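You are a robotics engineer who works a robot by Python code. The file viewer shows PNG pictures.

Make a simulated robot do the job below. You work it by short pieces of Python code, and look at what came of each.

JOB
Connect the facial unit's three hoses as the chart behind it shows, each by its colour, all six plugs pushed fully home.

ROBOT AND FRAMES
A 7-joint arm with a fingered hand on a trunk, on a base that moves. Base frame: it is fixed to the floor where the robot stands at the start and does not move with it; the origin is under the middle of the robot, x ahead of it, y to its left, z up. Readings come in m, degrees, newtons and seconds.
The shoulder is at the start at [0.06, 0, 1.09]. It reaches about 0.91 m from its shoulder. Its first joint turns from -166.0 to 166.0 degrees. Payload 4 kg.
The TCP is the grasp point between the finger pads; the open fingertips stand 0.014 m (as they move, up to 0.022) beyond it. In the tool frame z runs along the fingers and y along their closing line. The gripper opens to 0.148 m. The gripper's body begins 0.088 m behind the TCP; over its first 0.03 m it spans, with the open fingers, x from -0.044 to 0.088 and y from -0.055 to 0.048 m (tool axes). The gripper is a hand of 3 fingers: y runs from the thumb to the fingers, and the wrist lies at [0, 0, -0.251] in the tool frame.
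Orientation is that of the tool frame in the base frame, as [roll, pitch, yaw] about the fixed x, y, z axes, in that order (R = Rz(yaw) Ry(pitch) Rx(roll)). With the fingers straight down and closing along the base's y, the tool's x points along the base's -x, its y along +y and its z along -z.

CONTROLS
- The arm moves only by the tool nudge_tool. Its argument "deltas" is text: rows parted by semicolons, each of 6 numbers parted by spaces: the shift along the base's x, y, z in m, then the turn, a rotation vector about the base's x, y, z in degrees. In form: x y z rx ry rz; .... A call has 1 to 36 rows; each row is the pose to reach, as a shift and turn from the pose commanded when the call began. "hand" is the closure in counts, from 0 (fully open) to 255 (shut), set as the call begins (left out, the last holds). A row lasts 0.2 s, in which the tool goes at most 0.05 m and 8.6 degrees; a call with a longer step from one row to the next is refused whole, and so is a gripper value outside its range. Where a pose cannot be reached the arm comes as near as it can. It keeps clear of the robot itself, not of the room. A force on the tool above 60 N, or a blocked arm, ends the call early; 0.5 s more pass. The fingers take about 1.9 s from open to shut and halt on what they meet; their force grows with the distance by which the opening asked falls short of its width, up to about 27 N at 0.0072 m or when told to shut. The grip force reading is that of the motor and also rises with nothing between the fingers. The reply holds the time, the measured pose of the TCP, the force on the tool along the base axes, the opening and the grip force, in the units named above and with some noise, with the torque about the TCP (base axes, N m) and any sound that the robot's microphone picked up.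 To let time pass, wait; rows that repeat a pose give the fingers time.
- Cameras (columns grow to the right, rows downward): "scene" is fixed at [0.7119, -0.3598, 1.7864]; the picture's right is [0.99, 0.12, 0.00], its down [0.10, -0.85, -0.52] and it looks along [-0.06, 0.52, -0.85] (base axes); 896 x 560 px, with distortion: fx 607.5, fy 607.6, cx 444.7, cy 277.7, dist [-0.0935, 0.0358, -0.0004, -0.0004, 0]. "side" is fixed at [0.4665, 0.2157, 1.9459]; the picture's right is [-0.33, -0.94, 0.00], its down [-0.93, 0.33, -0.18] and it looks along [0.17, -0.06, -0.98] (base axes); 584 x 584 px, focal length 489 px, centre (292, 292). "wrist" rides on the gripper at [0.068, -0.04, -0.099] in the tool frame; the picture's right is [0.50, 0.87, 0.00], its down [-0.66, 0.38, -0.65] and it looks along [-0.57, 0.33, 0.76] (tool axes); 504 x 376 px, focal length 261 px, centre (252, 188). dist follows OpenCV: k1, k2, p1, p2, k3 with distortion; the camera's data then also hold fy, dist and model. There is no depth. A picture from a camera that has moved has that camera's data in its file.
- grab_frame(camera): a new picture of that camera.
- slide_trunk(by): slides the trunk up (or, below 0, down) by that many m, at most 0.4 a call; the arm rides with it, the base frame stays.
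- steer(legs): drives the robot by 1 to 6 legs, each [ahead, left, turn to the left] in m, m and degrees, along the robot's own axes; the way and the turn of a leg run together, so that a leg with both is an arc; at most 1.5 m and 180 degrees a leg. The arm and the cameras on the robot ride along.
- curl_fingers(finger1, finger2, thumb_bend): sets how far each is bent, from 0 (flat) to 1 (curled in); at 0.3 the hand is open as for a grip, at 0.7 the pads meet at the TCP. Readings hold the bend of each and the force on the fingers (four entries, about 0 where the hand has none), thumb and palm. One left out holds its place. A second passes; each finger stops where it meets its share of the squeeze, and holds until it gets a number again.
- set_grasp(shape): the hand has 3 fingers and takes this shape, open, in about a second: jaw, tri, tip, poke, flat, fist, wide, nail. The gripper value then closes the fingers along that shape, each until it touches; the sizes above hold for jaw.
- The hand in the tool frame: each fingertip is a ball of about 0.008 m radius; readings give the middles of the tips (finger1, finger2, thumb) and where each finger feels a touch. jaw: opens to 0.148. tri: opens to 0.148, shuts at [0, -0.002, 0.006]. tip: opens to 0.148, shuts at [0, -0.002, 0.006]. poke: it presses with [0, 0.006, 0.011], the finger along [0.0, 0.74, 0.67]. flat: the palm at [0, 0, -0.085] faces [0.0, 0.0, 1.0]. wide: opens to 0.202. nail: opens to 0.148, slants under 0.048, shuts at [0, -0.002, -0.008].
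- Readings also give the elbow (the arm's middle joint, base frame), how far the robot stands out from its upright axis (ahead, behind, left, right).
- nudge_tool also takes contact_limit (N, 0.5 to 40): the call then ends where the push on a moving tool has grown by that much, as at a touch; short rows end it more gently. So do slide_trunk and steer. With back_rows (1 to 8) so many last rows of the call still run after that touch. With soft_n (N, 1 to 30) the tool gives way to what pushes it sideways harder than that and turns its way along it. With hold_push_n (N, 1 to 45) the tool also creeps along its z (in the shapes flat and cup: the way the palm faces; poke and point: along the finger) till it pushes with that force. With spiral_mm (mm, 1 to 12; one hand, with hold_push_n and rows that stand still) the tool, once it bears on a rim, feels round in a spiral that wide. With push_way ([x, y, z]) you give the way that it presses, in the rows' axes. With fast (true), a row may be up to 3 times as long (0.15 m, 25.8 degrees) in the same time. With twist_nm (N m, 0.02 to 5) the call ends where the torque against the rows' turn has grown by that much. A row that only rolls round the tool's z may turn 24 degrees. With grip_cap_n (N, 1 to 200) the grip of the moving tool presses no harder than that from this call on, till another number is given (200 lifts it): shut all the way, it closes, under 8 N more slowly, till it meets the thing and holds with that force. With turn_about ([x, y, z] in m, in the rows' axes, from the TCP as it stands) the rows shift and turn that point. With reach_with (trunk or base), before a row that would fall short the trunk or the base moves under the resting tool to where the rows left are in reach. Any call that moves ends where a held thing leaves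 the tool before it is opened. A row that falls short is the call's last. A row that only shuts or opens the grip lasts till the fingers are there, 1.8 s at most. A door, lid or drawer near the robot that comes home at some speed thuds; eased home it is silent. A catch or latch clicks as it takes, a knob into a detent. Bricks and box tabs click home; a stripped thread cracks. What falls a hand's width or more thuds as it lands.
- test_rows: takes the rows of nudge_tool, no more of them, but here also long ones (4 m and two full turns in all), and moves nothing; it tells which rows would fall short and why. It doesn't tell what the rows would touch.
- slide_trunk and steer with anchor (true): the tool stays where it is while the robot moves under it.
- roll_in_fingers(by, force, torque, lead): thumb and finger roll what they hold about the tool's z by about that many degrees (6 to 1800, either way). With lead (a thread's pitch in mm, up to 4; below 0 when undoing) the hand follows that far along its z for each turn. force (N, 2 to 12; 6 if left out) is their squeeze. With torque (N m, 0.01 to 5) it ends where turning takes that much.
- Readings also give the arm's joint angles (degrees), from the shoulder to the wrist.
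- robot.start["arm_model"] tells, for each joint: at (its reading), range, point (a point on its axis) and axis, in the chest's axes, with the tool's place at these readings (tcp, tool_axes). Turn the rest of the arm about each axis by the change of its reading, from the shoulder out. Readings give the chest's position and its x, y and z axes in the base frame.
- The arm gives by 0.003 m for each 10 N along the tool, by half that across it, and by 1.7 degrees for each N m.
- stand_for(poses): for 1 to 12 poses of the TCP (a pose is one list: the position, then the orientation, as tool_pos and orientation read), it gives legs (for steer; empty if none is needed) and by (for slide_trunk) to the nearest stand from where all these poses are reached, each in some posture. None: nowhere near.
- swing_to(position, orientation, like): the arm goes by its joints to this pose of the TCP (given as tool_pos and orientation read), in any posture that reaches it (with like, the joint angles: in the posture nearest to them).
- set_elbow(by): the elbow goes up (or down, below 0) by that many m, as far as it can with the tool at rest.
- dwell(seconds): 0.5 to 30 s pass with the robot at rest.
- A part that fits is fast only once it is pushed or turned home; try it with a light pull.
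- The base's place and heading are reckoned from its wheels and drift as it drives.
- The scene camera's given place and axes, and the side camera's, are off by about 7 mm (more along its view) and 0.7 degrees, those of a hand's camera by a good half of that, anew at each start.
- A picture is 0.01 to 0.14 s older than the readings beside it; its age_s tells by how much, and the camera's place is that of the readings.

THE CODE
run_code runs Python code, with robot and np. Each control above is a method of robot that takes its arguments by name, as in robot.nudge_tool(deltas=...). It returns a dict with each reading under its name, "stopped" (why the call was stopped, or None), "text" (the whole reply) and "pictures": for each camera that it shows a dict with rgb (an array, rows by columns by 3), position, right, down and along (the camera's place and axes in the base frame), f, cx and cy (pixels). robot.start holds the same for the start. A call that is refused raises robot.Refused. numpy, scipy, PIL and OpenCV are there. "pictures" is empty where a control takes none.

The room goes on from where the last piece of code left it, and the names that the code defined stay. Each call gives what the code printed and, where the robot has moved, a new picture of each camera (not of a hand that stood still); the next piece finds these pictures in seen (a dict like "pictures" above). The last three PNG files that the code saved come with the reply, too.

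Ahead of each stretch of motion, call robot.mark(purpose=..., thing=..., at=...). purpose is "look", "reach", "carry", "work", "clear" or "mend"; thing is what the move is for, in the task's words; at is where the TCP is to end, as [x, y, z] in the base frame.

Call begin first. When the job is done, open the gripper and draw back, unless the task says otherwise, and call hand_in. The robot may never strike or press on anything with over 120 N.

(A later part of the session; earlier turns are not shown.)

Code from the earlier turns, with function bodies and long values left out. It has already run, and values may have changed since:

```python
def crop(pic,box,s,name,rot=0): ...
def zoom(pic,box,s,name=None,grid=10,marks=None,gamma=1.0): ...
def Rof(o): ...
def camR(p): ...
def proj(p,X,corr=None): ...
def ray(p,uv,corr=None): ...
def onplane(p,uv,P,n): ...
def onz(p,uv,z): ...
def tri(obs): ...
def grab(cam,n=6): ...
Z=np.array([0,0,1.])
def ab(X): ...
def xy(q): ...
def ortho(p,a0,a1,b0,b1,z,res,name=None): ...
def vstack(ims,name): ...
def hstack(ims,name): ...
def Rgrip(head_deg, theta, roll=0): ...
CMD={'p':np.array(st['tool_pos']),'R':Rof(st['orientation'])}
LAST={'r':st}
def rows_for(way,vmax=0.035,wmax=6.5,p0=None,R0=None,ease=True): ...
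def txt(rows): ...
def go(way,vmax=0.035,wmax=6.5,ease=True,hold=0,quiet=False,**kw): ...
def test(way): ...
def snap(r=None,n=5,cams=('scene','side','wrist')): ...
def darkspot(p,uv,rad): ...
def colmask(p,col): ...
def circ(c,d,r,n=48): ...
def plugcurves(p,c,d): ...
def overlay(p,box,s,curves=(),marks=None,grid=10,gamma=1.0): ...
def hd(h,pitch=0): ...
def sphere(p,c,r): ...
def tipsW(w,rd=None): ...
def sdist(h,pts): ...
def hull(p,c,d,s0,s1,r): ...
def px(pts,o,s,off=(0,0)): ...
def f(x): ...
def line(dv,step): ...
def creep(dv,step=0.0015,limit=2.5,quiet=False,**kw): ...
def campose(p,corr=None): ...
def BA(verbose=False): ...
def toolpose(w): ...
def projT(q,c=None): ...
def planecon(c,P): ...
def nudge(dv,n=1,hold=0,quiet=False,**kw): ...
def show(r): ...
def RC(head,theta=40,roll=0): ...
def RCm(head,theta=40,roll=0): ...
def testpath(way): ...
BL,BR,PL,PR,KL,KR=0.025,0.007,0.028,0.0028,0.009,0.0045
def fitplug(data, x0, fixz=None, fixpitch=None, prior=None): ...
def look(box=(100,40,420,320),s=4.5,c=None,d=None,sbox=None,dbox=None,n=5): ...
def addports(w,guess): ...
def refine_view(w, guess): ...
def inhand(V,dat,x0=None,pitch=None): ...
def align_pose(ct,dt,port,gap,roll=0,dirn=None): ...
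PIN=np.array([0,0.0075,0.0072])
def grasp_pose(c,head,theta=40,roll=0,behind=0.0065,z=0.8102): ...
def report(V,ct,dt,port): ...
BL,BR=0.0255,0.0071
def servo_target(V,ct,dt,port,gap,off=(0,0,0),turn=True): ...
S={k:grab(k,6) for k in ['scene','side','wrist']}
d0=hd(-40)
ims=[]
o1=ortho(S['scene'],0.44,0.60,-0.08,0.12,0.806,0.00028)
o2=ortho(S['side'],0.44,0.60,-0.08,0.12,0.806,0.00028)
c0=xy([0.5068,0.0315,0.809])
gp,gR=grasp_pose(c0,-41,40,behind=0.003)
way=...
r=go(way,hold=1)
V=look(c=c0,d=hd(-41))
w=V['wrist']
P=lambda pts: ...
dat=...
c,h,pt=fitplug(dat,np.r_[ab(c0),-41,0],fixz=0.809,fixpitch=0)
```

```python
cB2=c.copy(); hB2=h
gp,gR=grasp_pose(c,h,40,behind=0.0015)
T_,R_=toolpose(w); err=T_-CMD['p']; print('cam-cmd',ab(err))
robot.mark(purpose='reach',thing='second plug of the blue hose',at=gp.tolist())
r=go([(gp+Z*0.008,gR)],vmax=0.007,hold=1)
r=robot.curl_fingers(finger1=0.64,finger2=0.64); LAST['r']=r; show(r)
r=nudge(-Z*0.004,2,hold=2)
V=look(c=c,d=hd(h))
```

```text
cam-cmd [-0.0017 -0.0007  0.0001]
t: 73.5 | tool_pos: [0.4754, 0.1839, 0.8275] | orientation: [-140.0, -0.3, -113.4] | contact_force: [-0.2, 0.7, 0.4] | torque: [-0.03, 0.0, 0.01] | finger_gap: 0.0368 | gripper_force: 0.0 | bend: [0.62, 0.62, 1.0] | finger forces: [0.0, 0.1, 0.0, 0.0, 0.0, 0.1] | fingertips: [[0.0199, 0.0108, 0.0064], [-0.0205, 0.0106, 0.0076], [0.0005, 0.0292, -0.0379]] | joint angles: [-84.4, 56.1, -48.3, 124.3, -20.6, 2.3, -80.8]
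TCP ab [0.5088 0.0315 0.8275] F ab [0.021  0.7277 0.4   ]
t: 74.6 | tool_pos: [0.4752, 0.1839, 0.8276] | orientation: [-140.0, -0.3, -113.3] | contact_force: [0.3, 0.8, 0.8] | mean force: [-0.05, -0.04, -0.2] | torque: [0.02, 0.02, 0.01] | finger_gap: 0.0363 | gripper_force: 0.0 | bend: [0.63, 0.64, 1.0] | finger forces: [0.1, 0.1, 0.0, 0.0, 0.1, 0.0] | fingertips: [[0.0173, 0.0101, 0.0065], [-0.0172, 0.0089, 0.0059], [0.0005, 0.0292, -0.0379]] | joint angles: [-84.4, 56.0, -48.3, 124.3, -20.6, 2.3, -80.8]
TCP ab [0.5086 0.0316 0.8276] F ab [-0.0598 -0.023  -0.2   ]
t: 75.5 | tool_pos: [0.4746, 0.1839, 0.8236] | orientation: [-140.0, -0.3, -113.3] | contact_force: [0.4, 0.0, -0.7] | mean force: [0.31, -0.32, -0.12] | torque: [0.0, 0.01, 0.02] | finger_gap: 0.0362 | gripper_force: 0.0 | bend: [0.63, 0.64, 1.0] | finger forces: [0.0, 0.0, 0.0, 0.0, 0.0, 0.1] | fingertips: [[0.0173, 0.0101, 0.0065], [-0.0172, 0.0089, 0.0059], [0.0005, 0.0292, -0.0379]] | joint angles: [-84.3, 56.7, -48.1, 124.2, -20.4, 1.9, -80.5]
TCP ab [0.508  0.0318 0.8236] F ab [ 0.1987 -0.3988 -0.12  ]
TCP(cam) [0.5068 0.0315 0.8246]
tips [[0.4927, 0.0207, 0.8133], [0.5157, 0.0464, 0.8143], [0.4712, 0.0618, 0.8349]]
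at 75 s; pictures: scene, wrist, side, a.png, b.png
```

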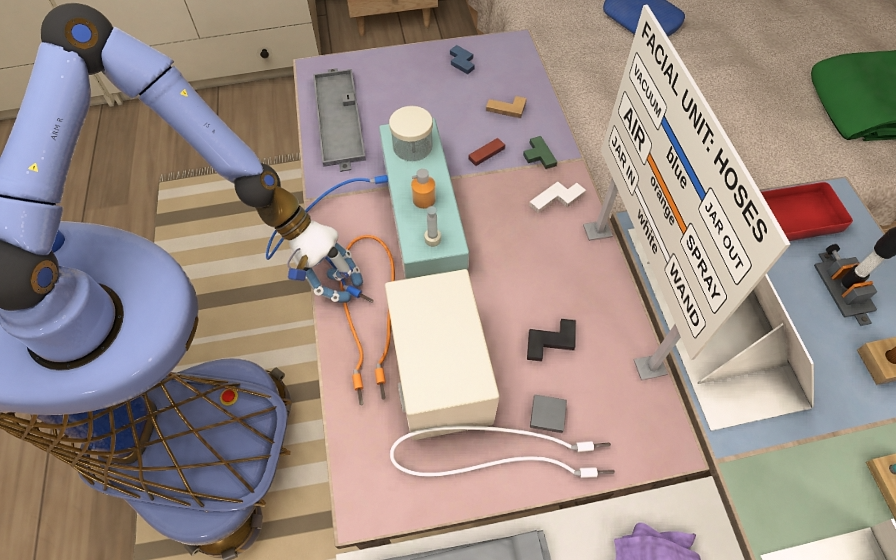

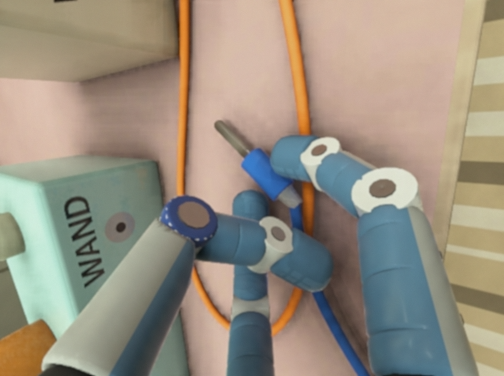

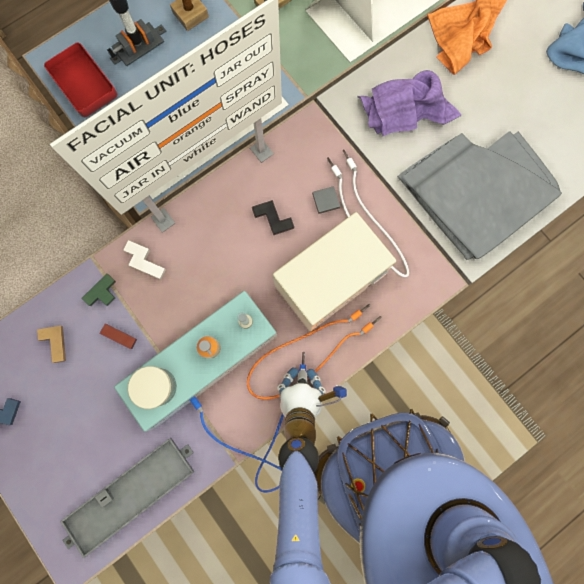

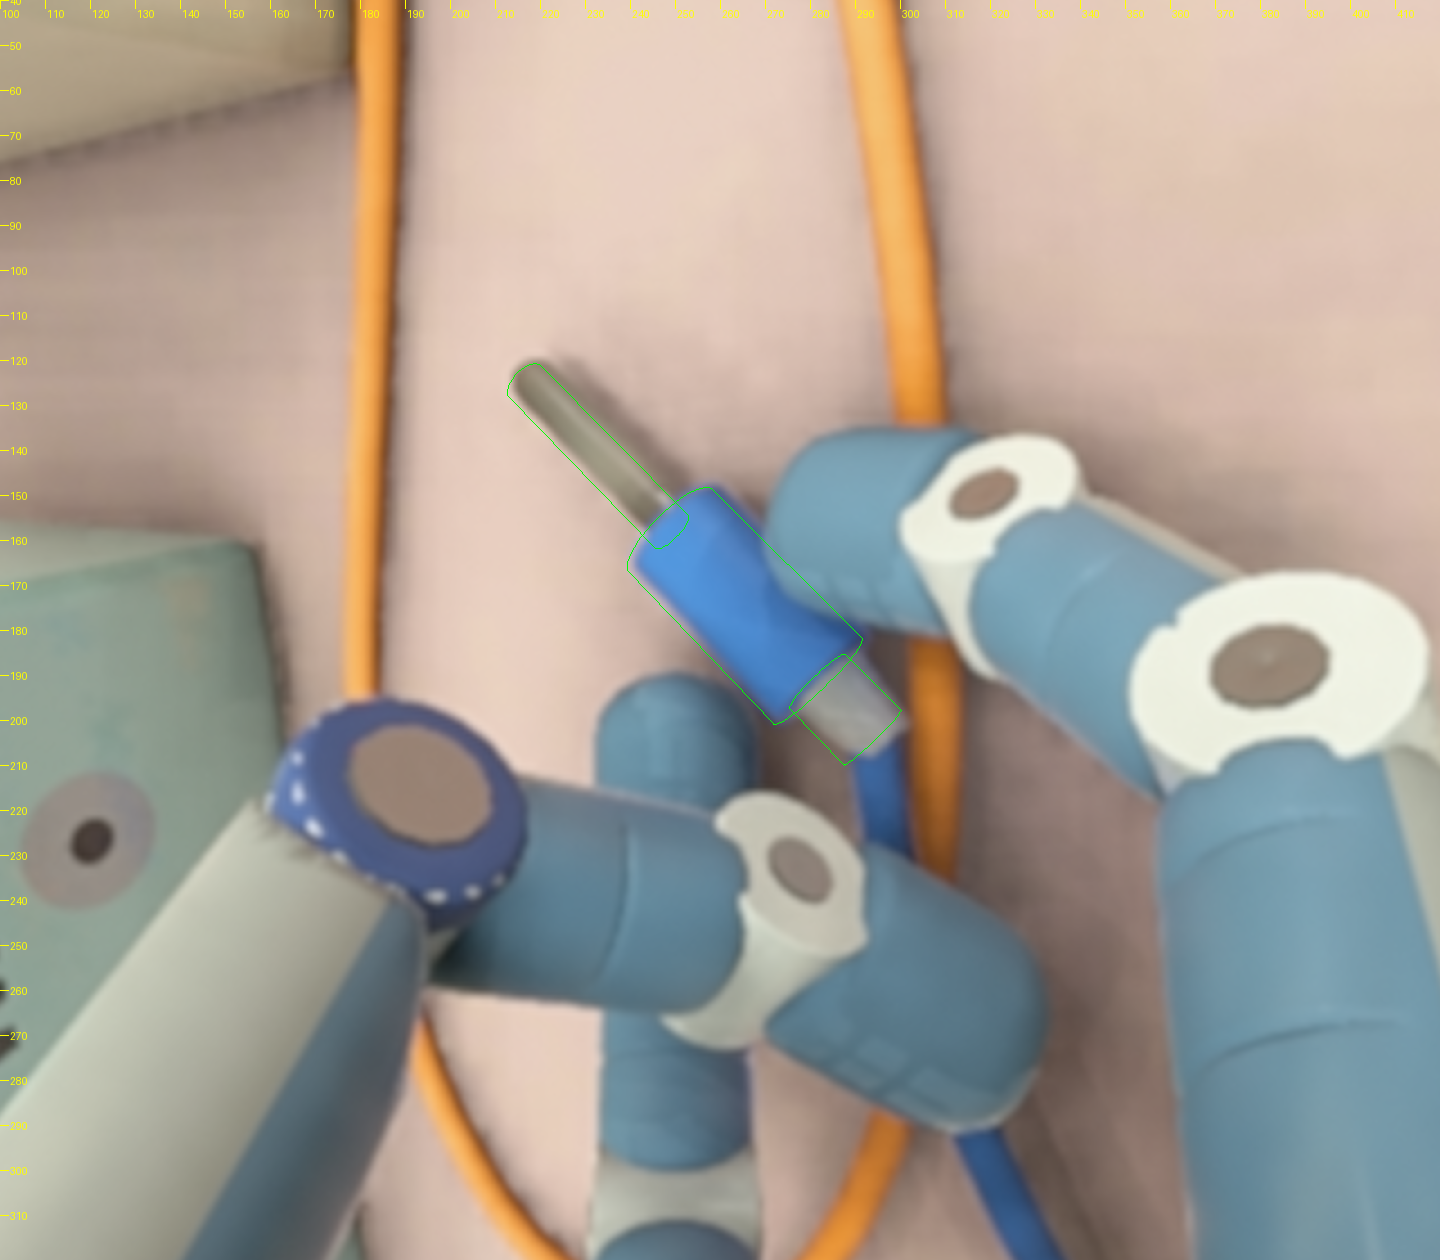

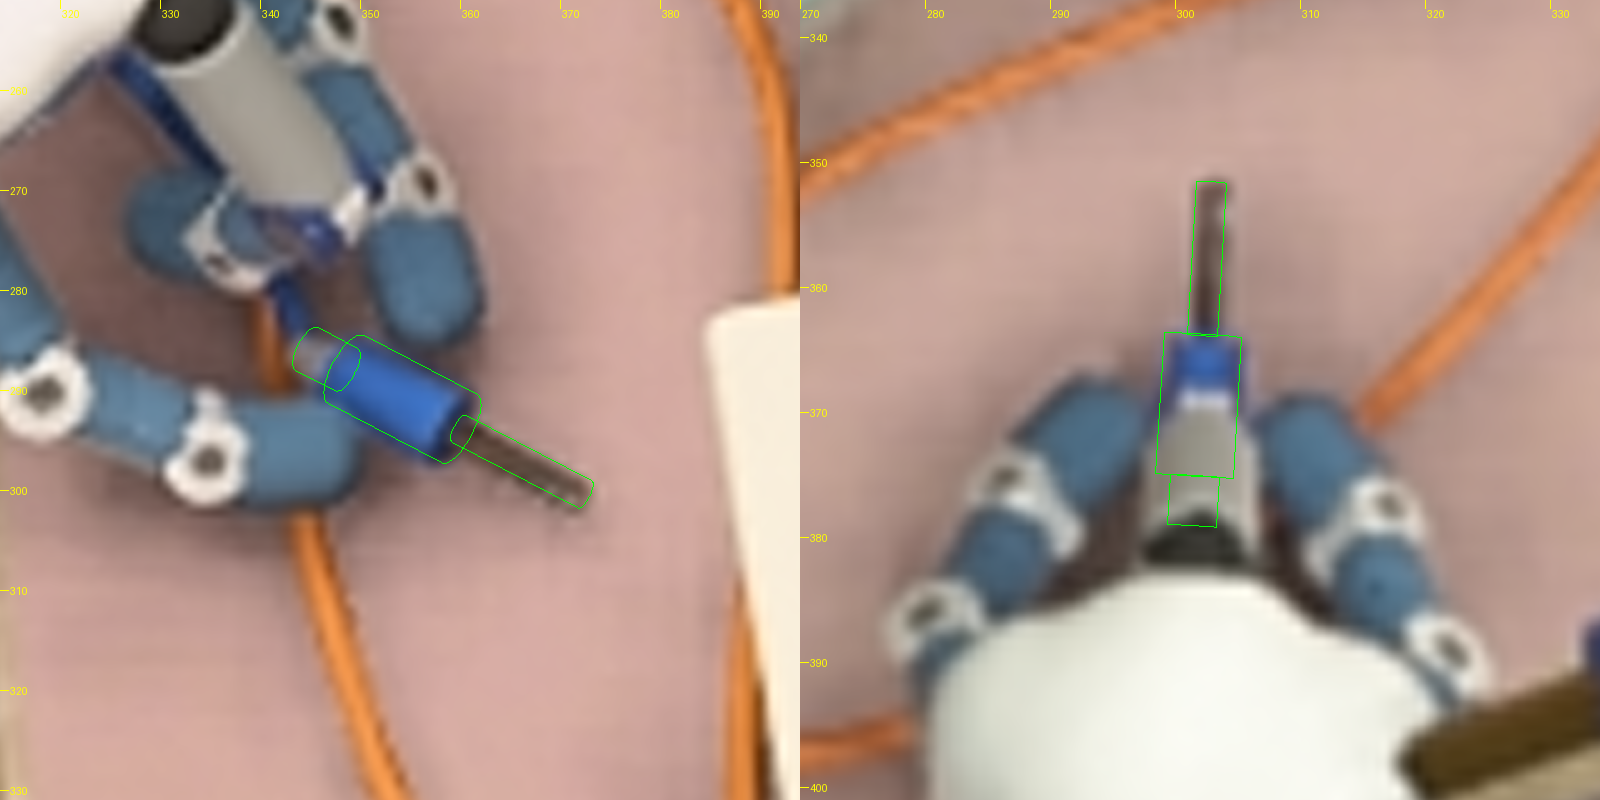

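```python
r=nudge(-Z*0.002+hd(h+90)*0.001,2,hold=2)
if max(r['finger forces'][:2])<0.3 and r['mean force'][2]<0.5:
    r=nudge(-Z*0.0012,1,hold=2)
```

```text
t: 76.3 | tool_pos: [0.4746, 0.1844, 0.8224] | orientation: [-140.1, -0.4, -113.4] | contact_force: [-1.1, -0.2, 1.4] | mean force: [-0.69, 0.05, 1.81] | torque: [-0.04, 0.07, 0.0] | finger_gap: 0.0364 | gripper_force: 0.0 | bend: [0.64, 0.64, 1.0] | finger forces: [0.0, 0.0, 0.0, 0.0, 0.0, 0.0] | fingertips: [[0.0169, 0.0092, 0.0059], [-0.0172, 0.0089, 0.0059], [0.0005, 0.0292, -0.0379]] | joint angles: [-84.1, 57.0, -47.8, 123.9, -20.4, 2.0, -80.4]
TCP ab [0.5081 0.0323 0.8224] F ab [-0.6426  0.2563  1.81  ]
at 76 s; pictures: scene, wrist, side
```

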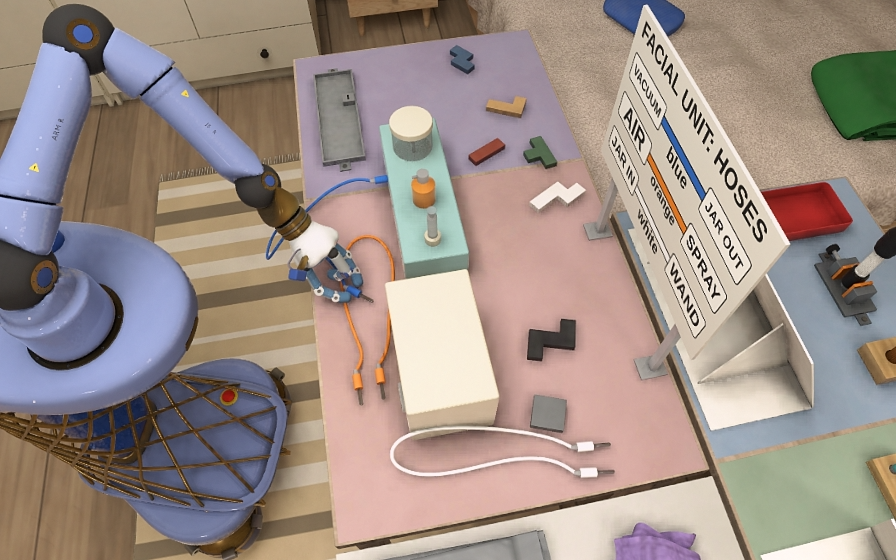

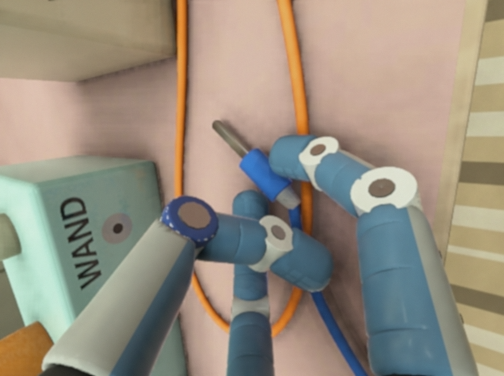

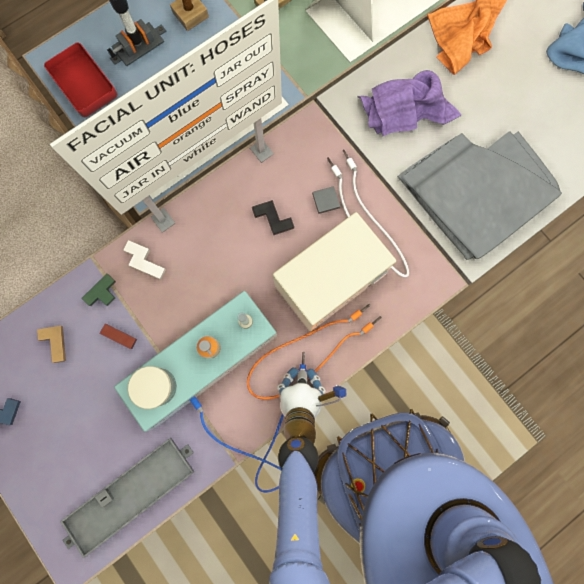

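```python
robot.mark(purpose='reach',thing='second plug of the blue hose',at=CMD['p'].tolist())
r=robot.curl_fingers(finger1=0.672,finger2=0.672); LAST['r']=r; show(r)
def pinchinfo(r):
    R=Rof(r['orientation']); T=np.array(r['tool_pos'])
    for i in range(2):
        t=r['touch'][i]
        if t is None or isinstance(t,str): print(i,'no touch'); continue
        f=np.array(r['fingertips'][i]); t=np.array(t,float)
        print(i,'tip',ab(T+R@f).round(4),'touch',ab(T+R@t).round(4),'touch-tip tool',((t-f)*1000).round(1),'up',round((R@(t-f))[2]*1000,1))
pinchinfo(r)
V=look(c=c,d=hd(h))
```

```text
t: 77.5 | tool_pos: [0.4756, 0.1853, 0.8217] | orientation: [-140.1, -0.4, -113.4] | contact_force: [1.1, 0.5, -0.5] | mean force: [-0.25, 0.07, 0.18] | torque: [-0.03, -0.03, -0.02] | finger_gap: 0.036 | gripper_force: 5.0 | bend: [0.67, 0.67, 1.0] | finger forces: [4.7, 5.1, 0.0, 0.0, 0.1, 0.0] | fingertips: [[0.0112, 0.0053, 0.0063], [-0.0131, 0.0058, 0.0053], [0.0005, 0.0292, -0.0379]] | touch: [[0.007, 0.0072, 0.0081], [-0.0078, 0.0076, 0.0079], -] | joint angles: [-84.1, 57.2, -47.9, 123.9, -20.3, 1.8, -80.3]
TCP ab [0.5094 0.0328 0.8217] F ab [-0.2171  0.1423  0.18  ]
0 tip [0.502  0.0243 0.8135] touch [0.5045 0.0277 0.8109] touch-tip tool [-4.2  1.9  1.8] up -2.6
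1 tip [0.5171 0.0434 0.8138] touch [0.5139 0.0391 0.8107] touch-tip tool [5.3 1.8 2.6] up -3.1
TCP(cam) [0.5079 0.0313 0.8228]
tips [[0.5005, 0.0228, 0.8146], [0.5156, 0.0418, 0.8149], [0.4723, 0.0616, 0.833]]
at 78 s; pictures: scene, wrist, side, a.png, b.png
```

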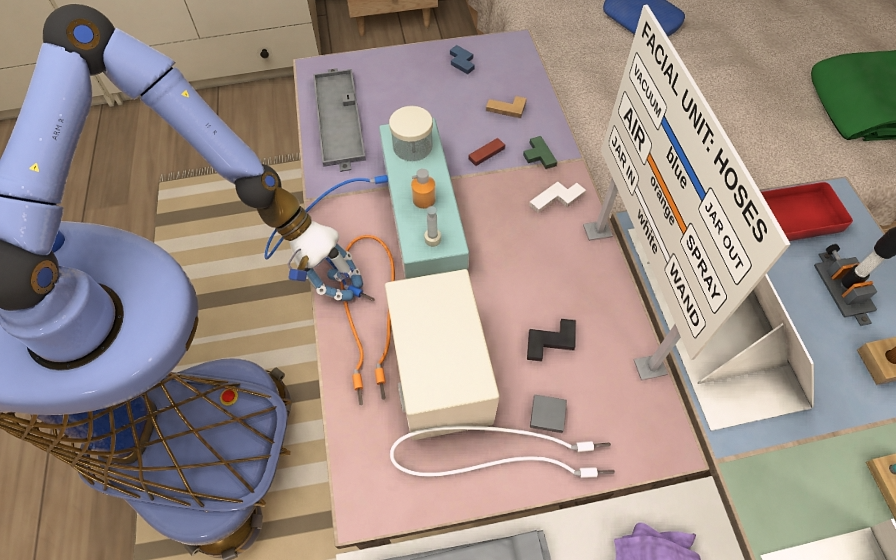

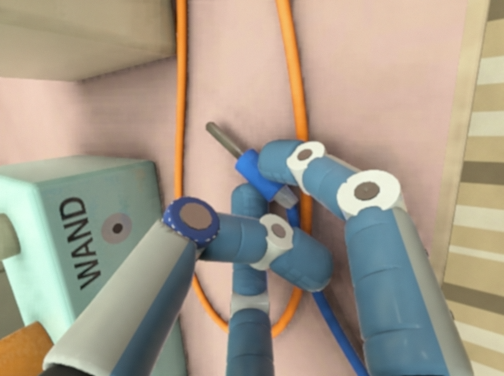

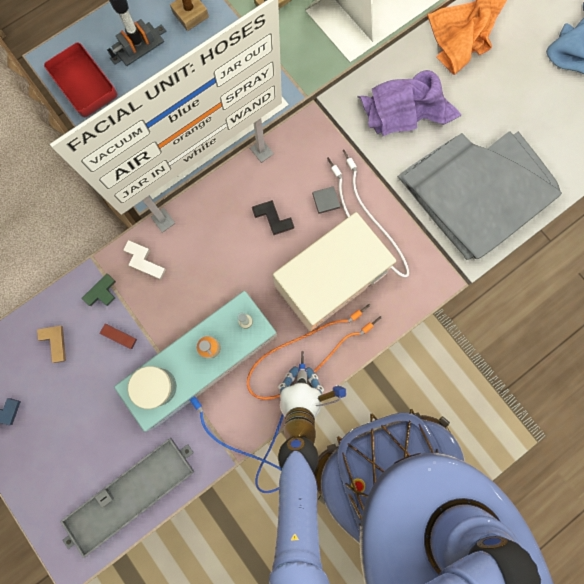

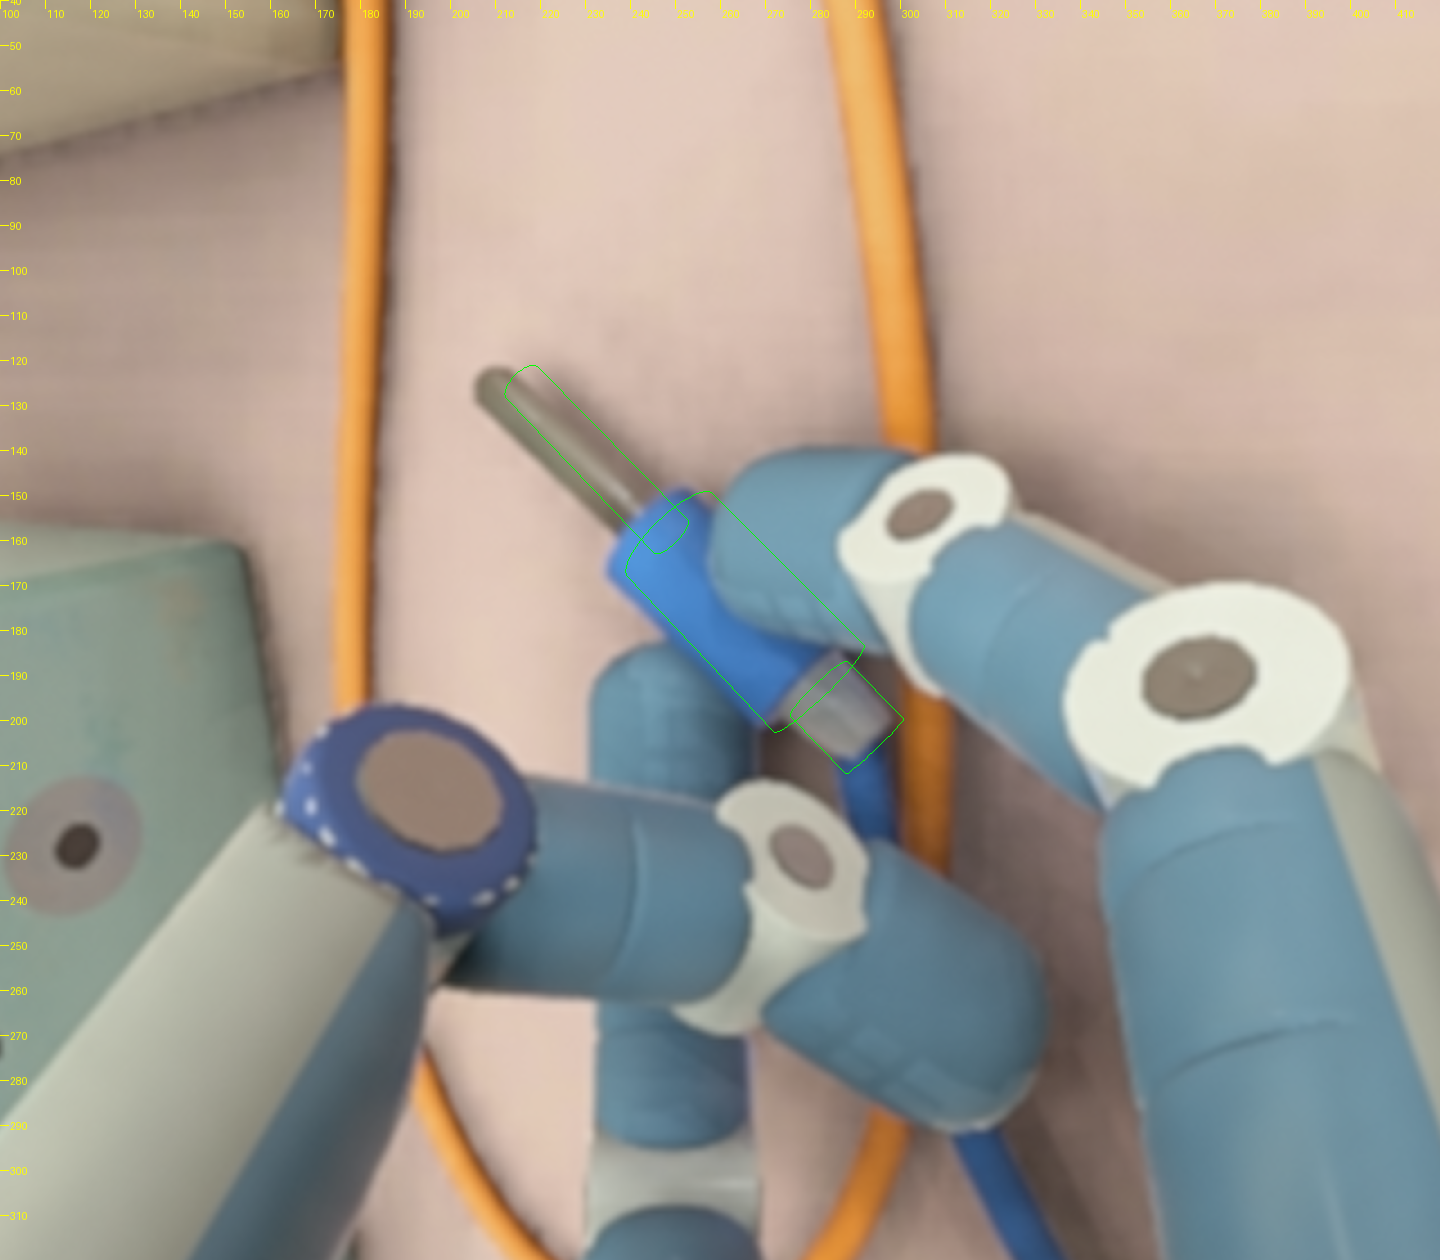

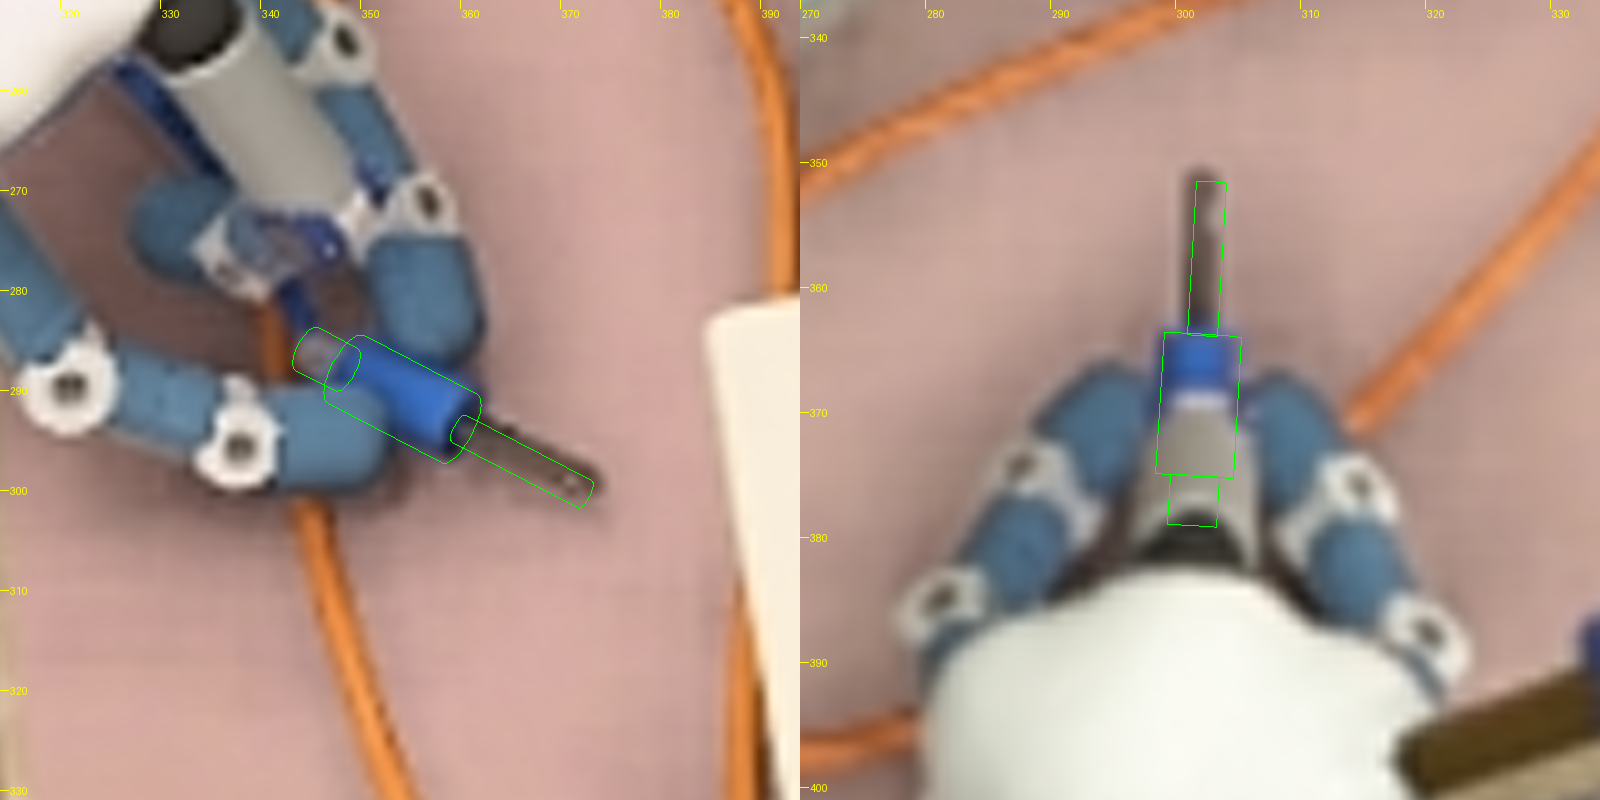

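```python
R1=RC(-27,40); p1=CMD['p']+xy([0.020,-0.010,0])
robot.mark(purpose='carry',thing='second plug of the blue hose',at=p1.tolist())
r=go([(p1,R1)],vmax=0.005,wmax=3.5,hold=1); pinchinfo(r)
Rr=R1@gR.T; c1=p1+Rr@(cB2-gp); c1[2]=0.809
V=look(c=c1,d=hd(-26))
```

```text
t: 79.4 | tool_pos: [0.4971, 0.1809, 0.8228] | orientation: [-140.0, -0.2, -99.5] | contact_force: [0.2, -1.1, -0.5] | torque: [0.0, -0.01, 0.01] | finger_gap: 0.036 | gripper_force: 5.2 | bend: [0.67, 0.67, 1.0] | finger forces: [4.8, 5.1, 0.0, 0.1, 0.1, 0.0] | fingertips: [[0.0112, 0.0053, 0.0063], [-0.0131, 0.0058, 0.0053], [0.0005, 0.0292, -0.0379]] | touch: [[0.0072, 0.0074, 0.0081], [-0.0065, 0.0068, 0.0082], -] | joint angles: [-81.5, 58.6, -50.9, 127.6, -23.0, -14.3, -91.1]
TCP ab [0.5285 0.0221 0.8228] F ab [-0.142 -1.109 -0.5  ]
0 tip [0.5234 0.0121 0.8146] touch [0.5248 0.0159 0.8119] touch-tip tool [-4.   2.1  1.8] up -2.7
1 tip [0.5336 0.0342 0.815 ] touch [0.5315 0.0278 0.8121] touch-tip tool [6.6 1.  2.9] up -2.8
TCP(cam) [0.5279 0.0219 0.8233]
tips [[0.5228, 0.0118, 0.8151], [0.5329, 0.034, 0.8154], [0.4861, 0.0427, 0.8335]]
at 79 s; pictures: scene, wrist, side, a.png, b.png
```

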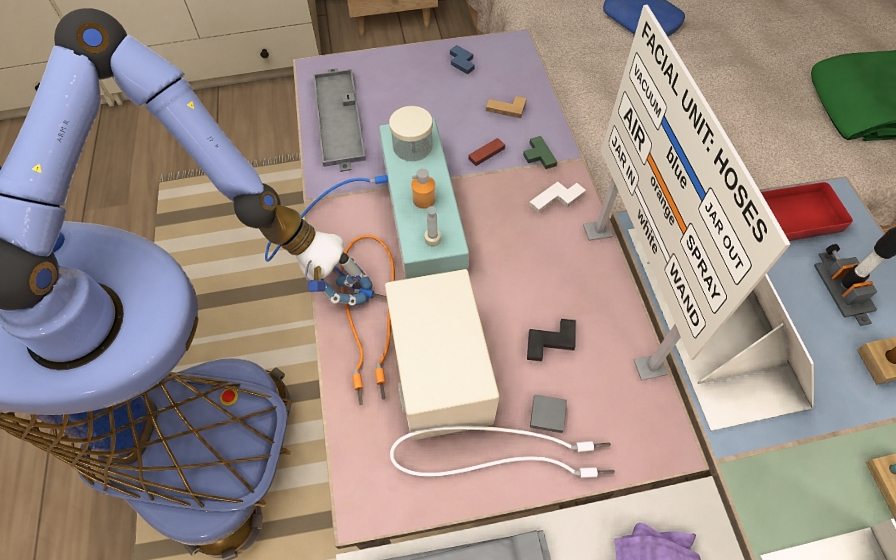

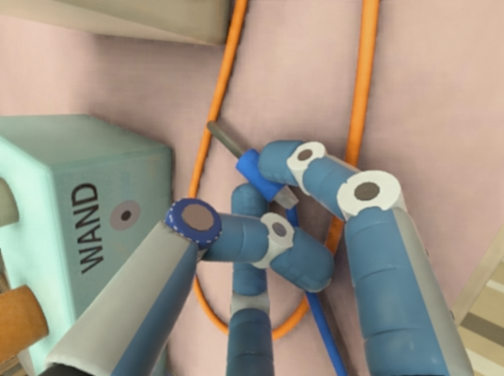

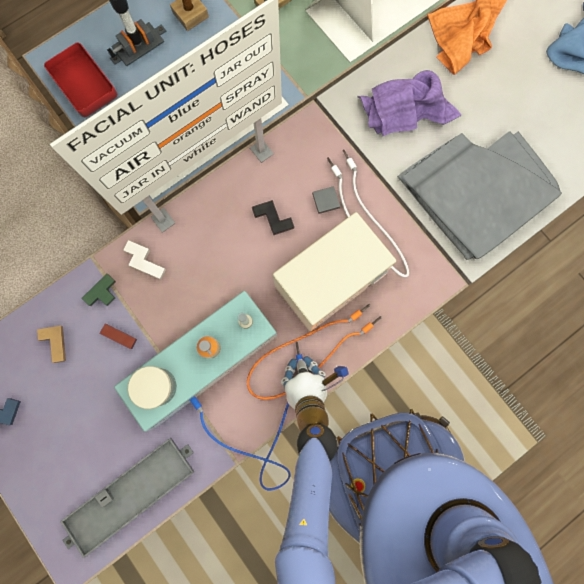

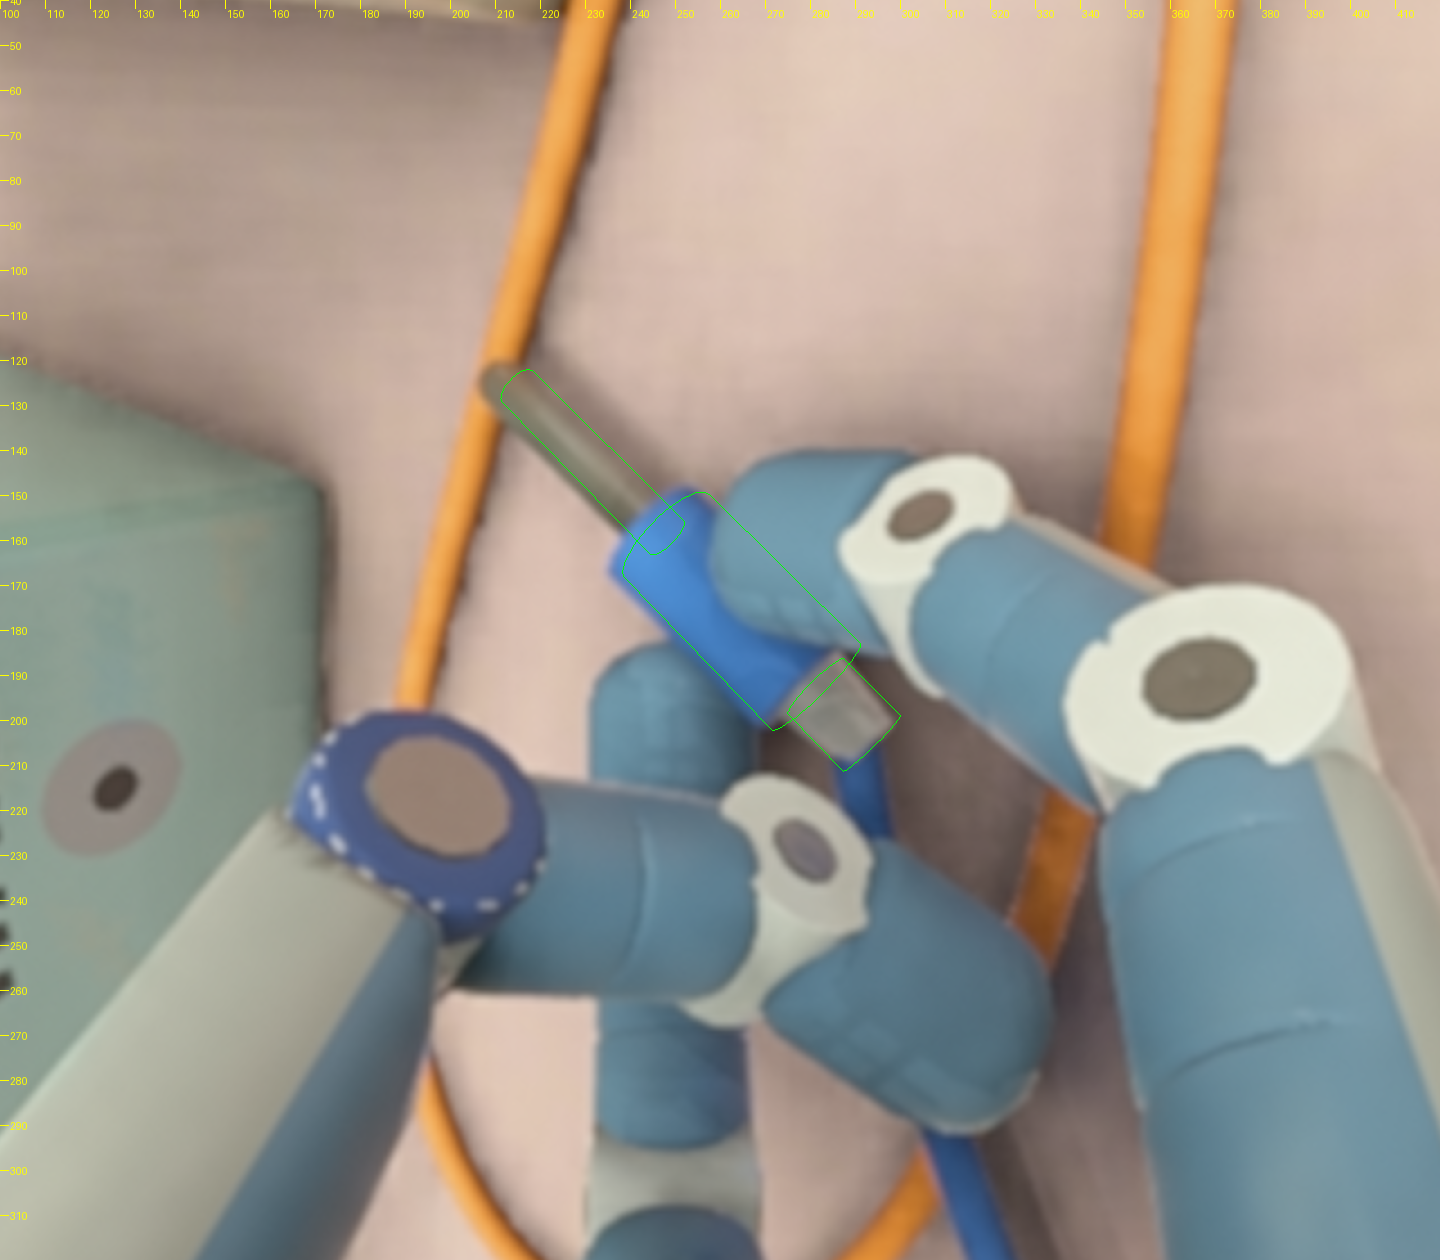

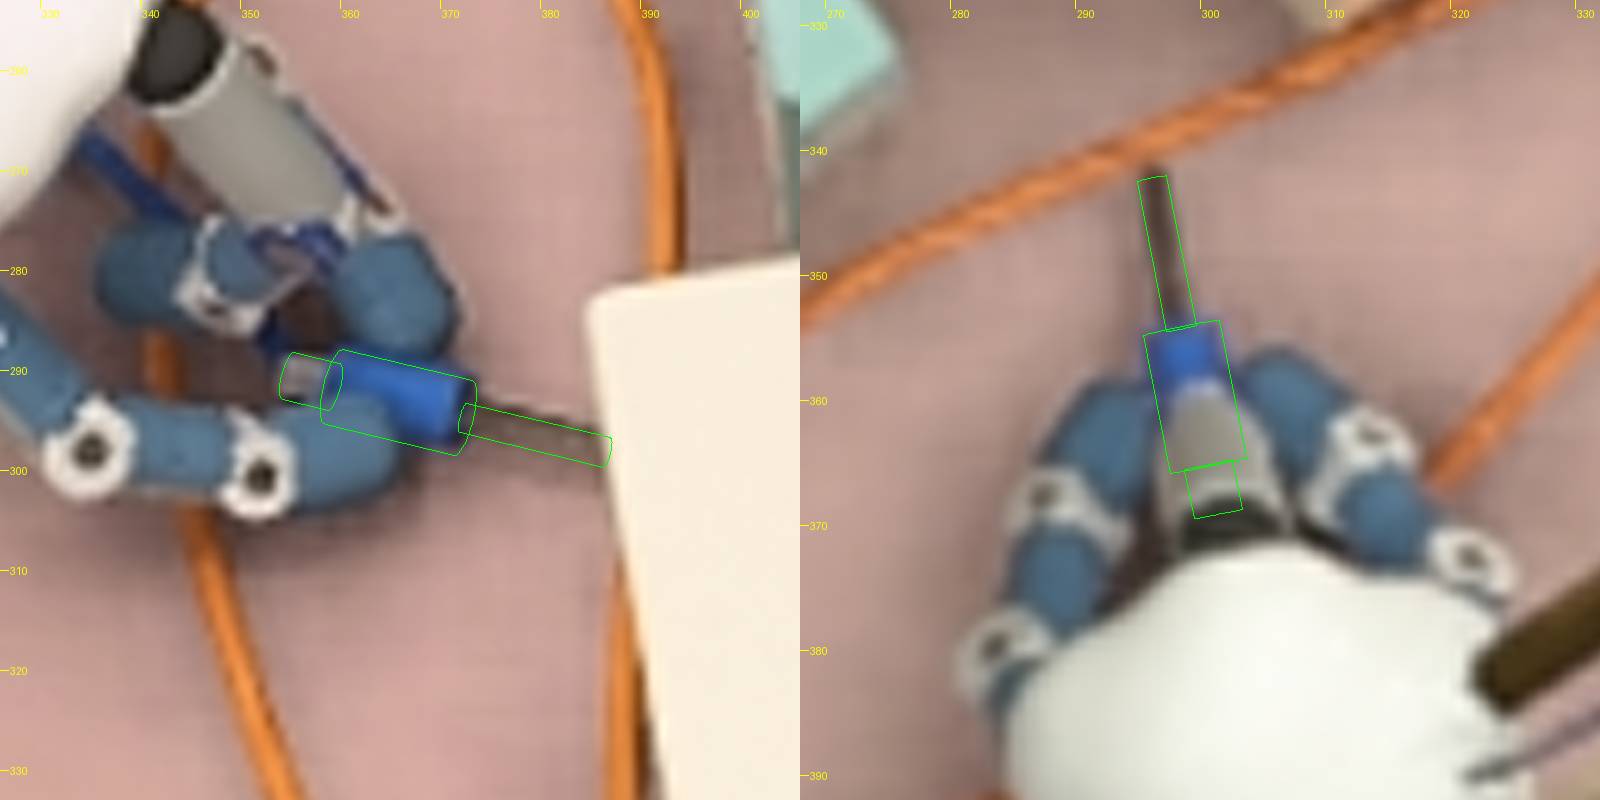

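```python
robot.mark(purpose='reach',thing='second plug of the blue hose',at=(CMD['p']-Z*0.003).tolist())
r=robot.curl_fingers(finger1=0.642,finger2=0.642); LAST['r']=r; show(r)
r=nudge(-Z*0.002-hd(-27)*0.002,2,hold=2)
for i in range(3):
    if r['mean force'][2]>0.6: break
    r=nudge(-Z*0.001,1,hold=2)
V=look(c=c1,d=hd(-26))
```

```text
t: 80.5 | tool_pos: [0.4969, 0.1809, 0.8229] | orientation: [-140.0, -0.2, -99.5] | contact_force: [-0.2, 0.2, -0.5] | mean force: [0.01, -0.1, -0.08] | torque: [0.02, 0.02, 0.0] | finger_gap: 0.0358 | gripper_force: 0.2 | bend: [0.64, 0.64, 1.0] | finger forces: [0.1, 0.0, 0.0, 0.0, 0.0, 0.0] | fingertips: [[0.0173, 0.0098, 0.006], [-0.0171, 0.0096, 0.0057], [0.0005, 0.0292, -0.0379]] | joint angles: [-81.5, 58.6, -50.9, 127.6, -23.0, -14.3, -91.0]
TCP ab [0.5283 0.0222 0.8229] F ab [-0.0207 -0.0983 -0.08  ]
t: 81.6 | tool_pos: [0.4951, 0.1807, 0.8207] | orientation: [-140.0, -0.2, -99.5] | contact_force: [-0.1, 0.3, 0.8] | mean force: [0.18, -0.15, -0.04] | torque: [0.01, 0.0, 0.0] | finger_gap: 0.0359 | gripper_force: 0.3 | bend: [0.64, 0.64, 1.0] | finger forces: [0.0, 0.3, 0.0, 0.0, 0.0, 0.1] | fingertips: [[0.0173, 0.0098, 0.006], [-0.0171, 0.0096, 0.0057], [0.0005, 0.0292, -0.0379]] | joint angles: [-81.9, 59.1, -50.9, 127.8, -22.6, -14.7, -90.9]
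TCP ab [0.5266 0.0225 0.8207] F ab [ 0.1262 -0.1974 -0.04  ]
t: 82.6 | tool_pos: [0.4952, 0.1815, 0.8185] | orientation: [-140.0, -0.2, -99.5] | contact_force: [-0.2, 0.2, 1.8] | mean force: [-0.06, -0.03, 2.25] | torque: [0.0, 0.01, -0.03] | finger_gap: 0.036 | gripper_force: 1.0 | bend: [0.64, 0.64, 1.0] | finger forces: [1.2, 1.0, 0.1, 0.0, 0.0, 0.0] | fingertips: [[0.0156, 0.0095, 0.0055], [-0.0167, 0.0091, 0.006], [0.0005, 0.0292, -0.0379]] | touch: [[0.0122, 0.012, 0.0134], [-0.0134, 0.0126, 0.0158], -] | joint angles: [-81.9, 59.3, -50.8, 127.7, -22.5, -14.7, -90.8]
TCP ab [0.5269 0.0233 0.8185] F ab [-0.0663 -0.0105  2.25  ]
TCP(cam) [0.5272 0.0226 0.8196]
tips [[0.5168, 0.0103, 0.8093], [0.5321, 0.0388, 0.809], [0.4854, 0.0435, 0.8297]]
at 83 s; pictures: scene, wrist, side, a.png, b.png
```

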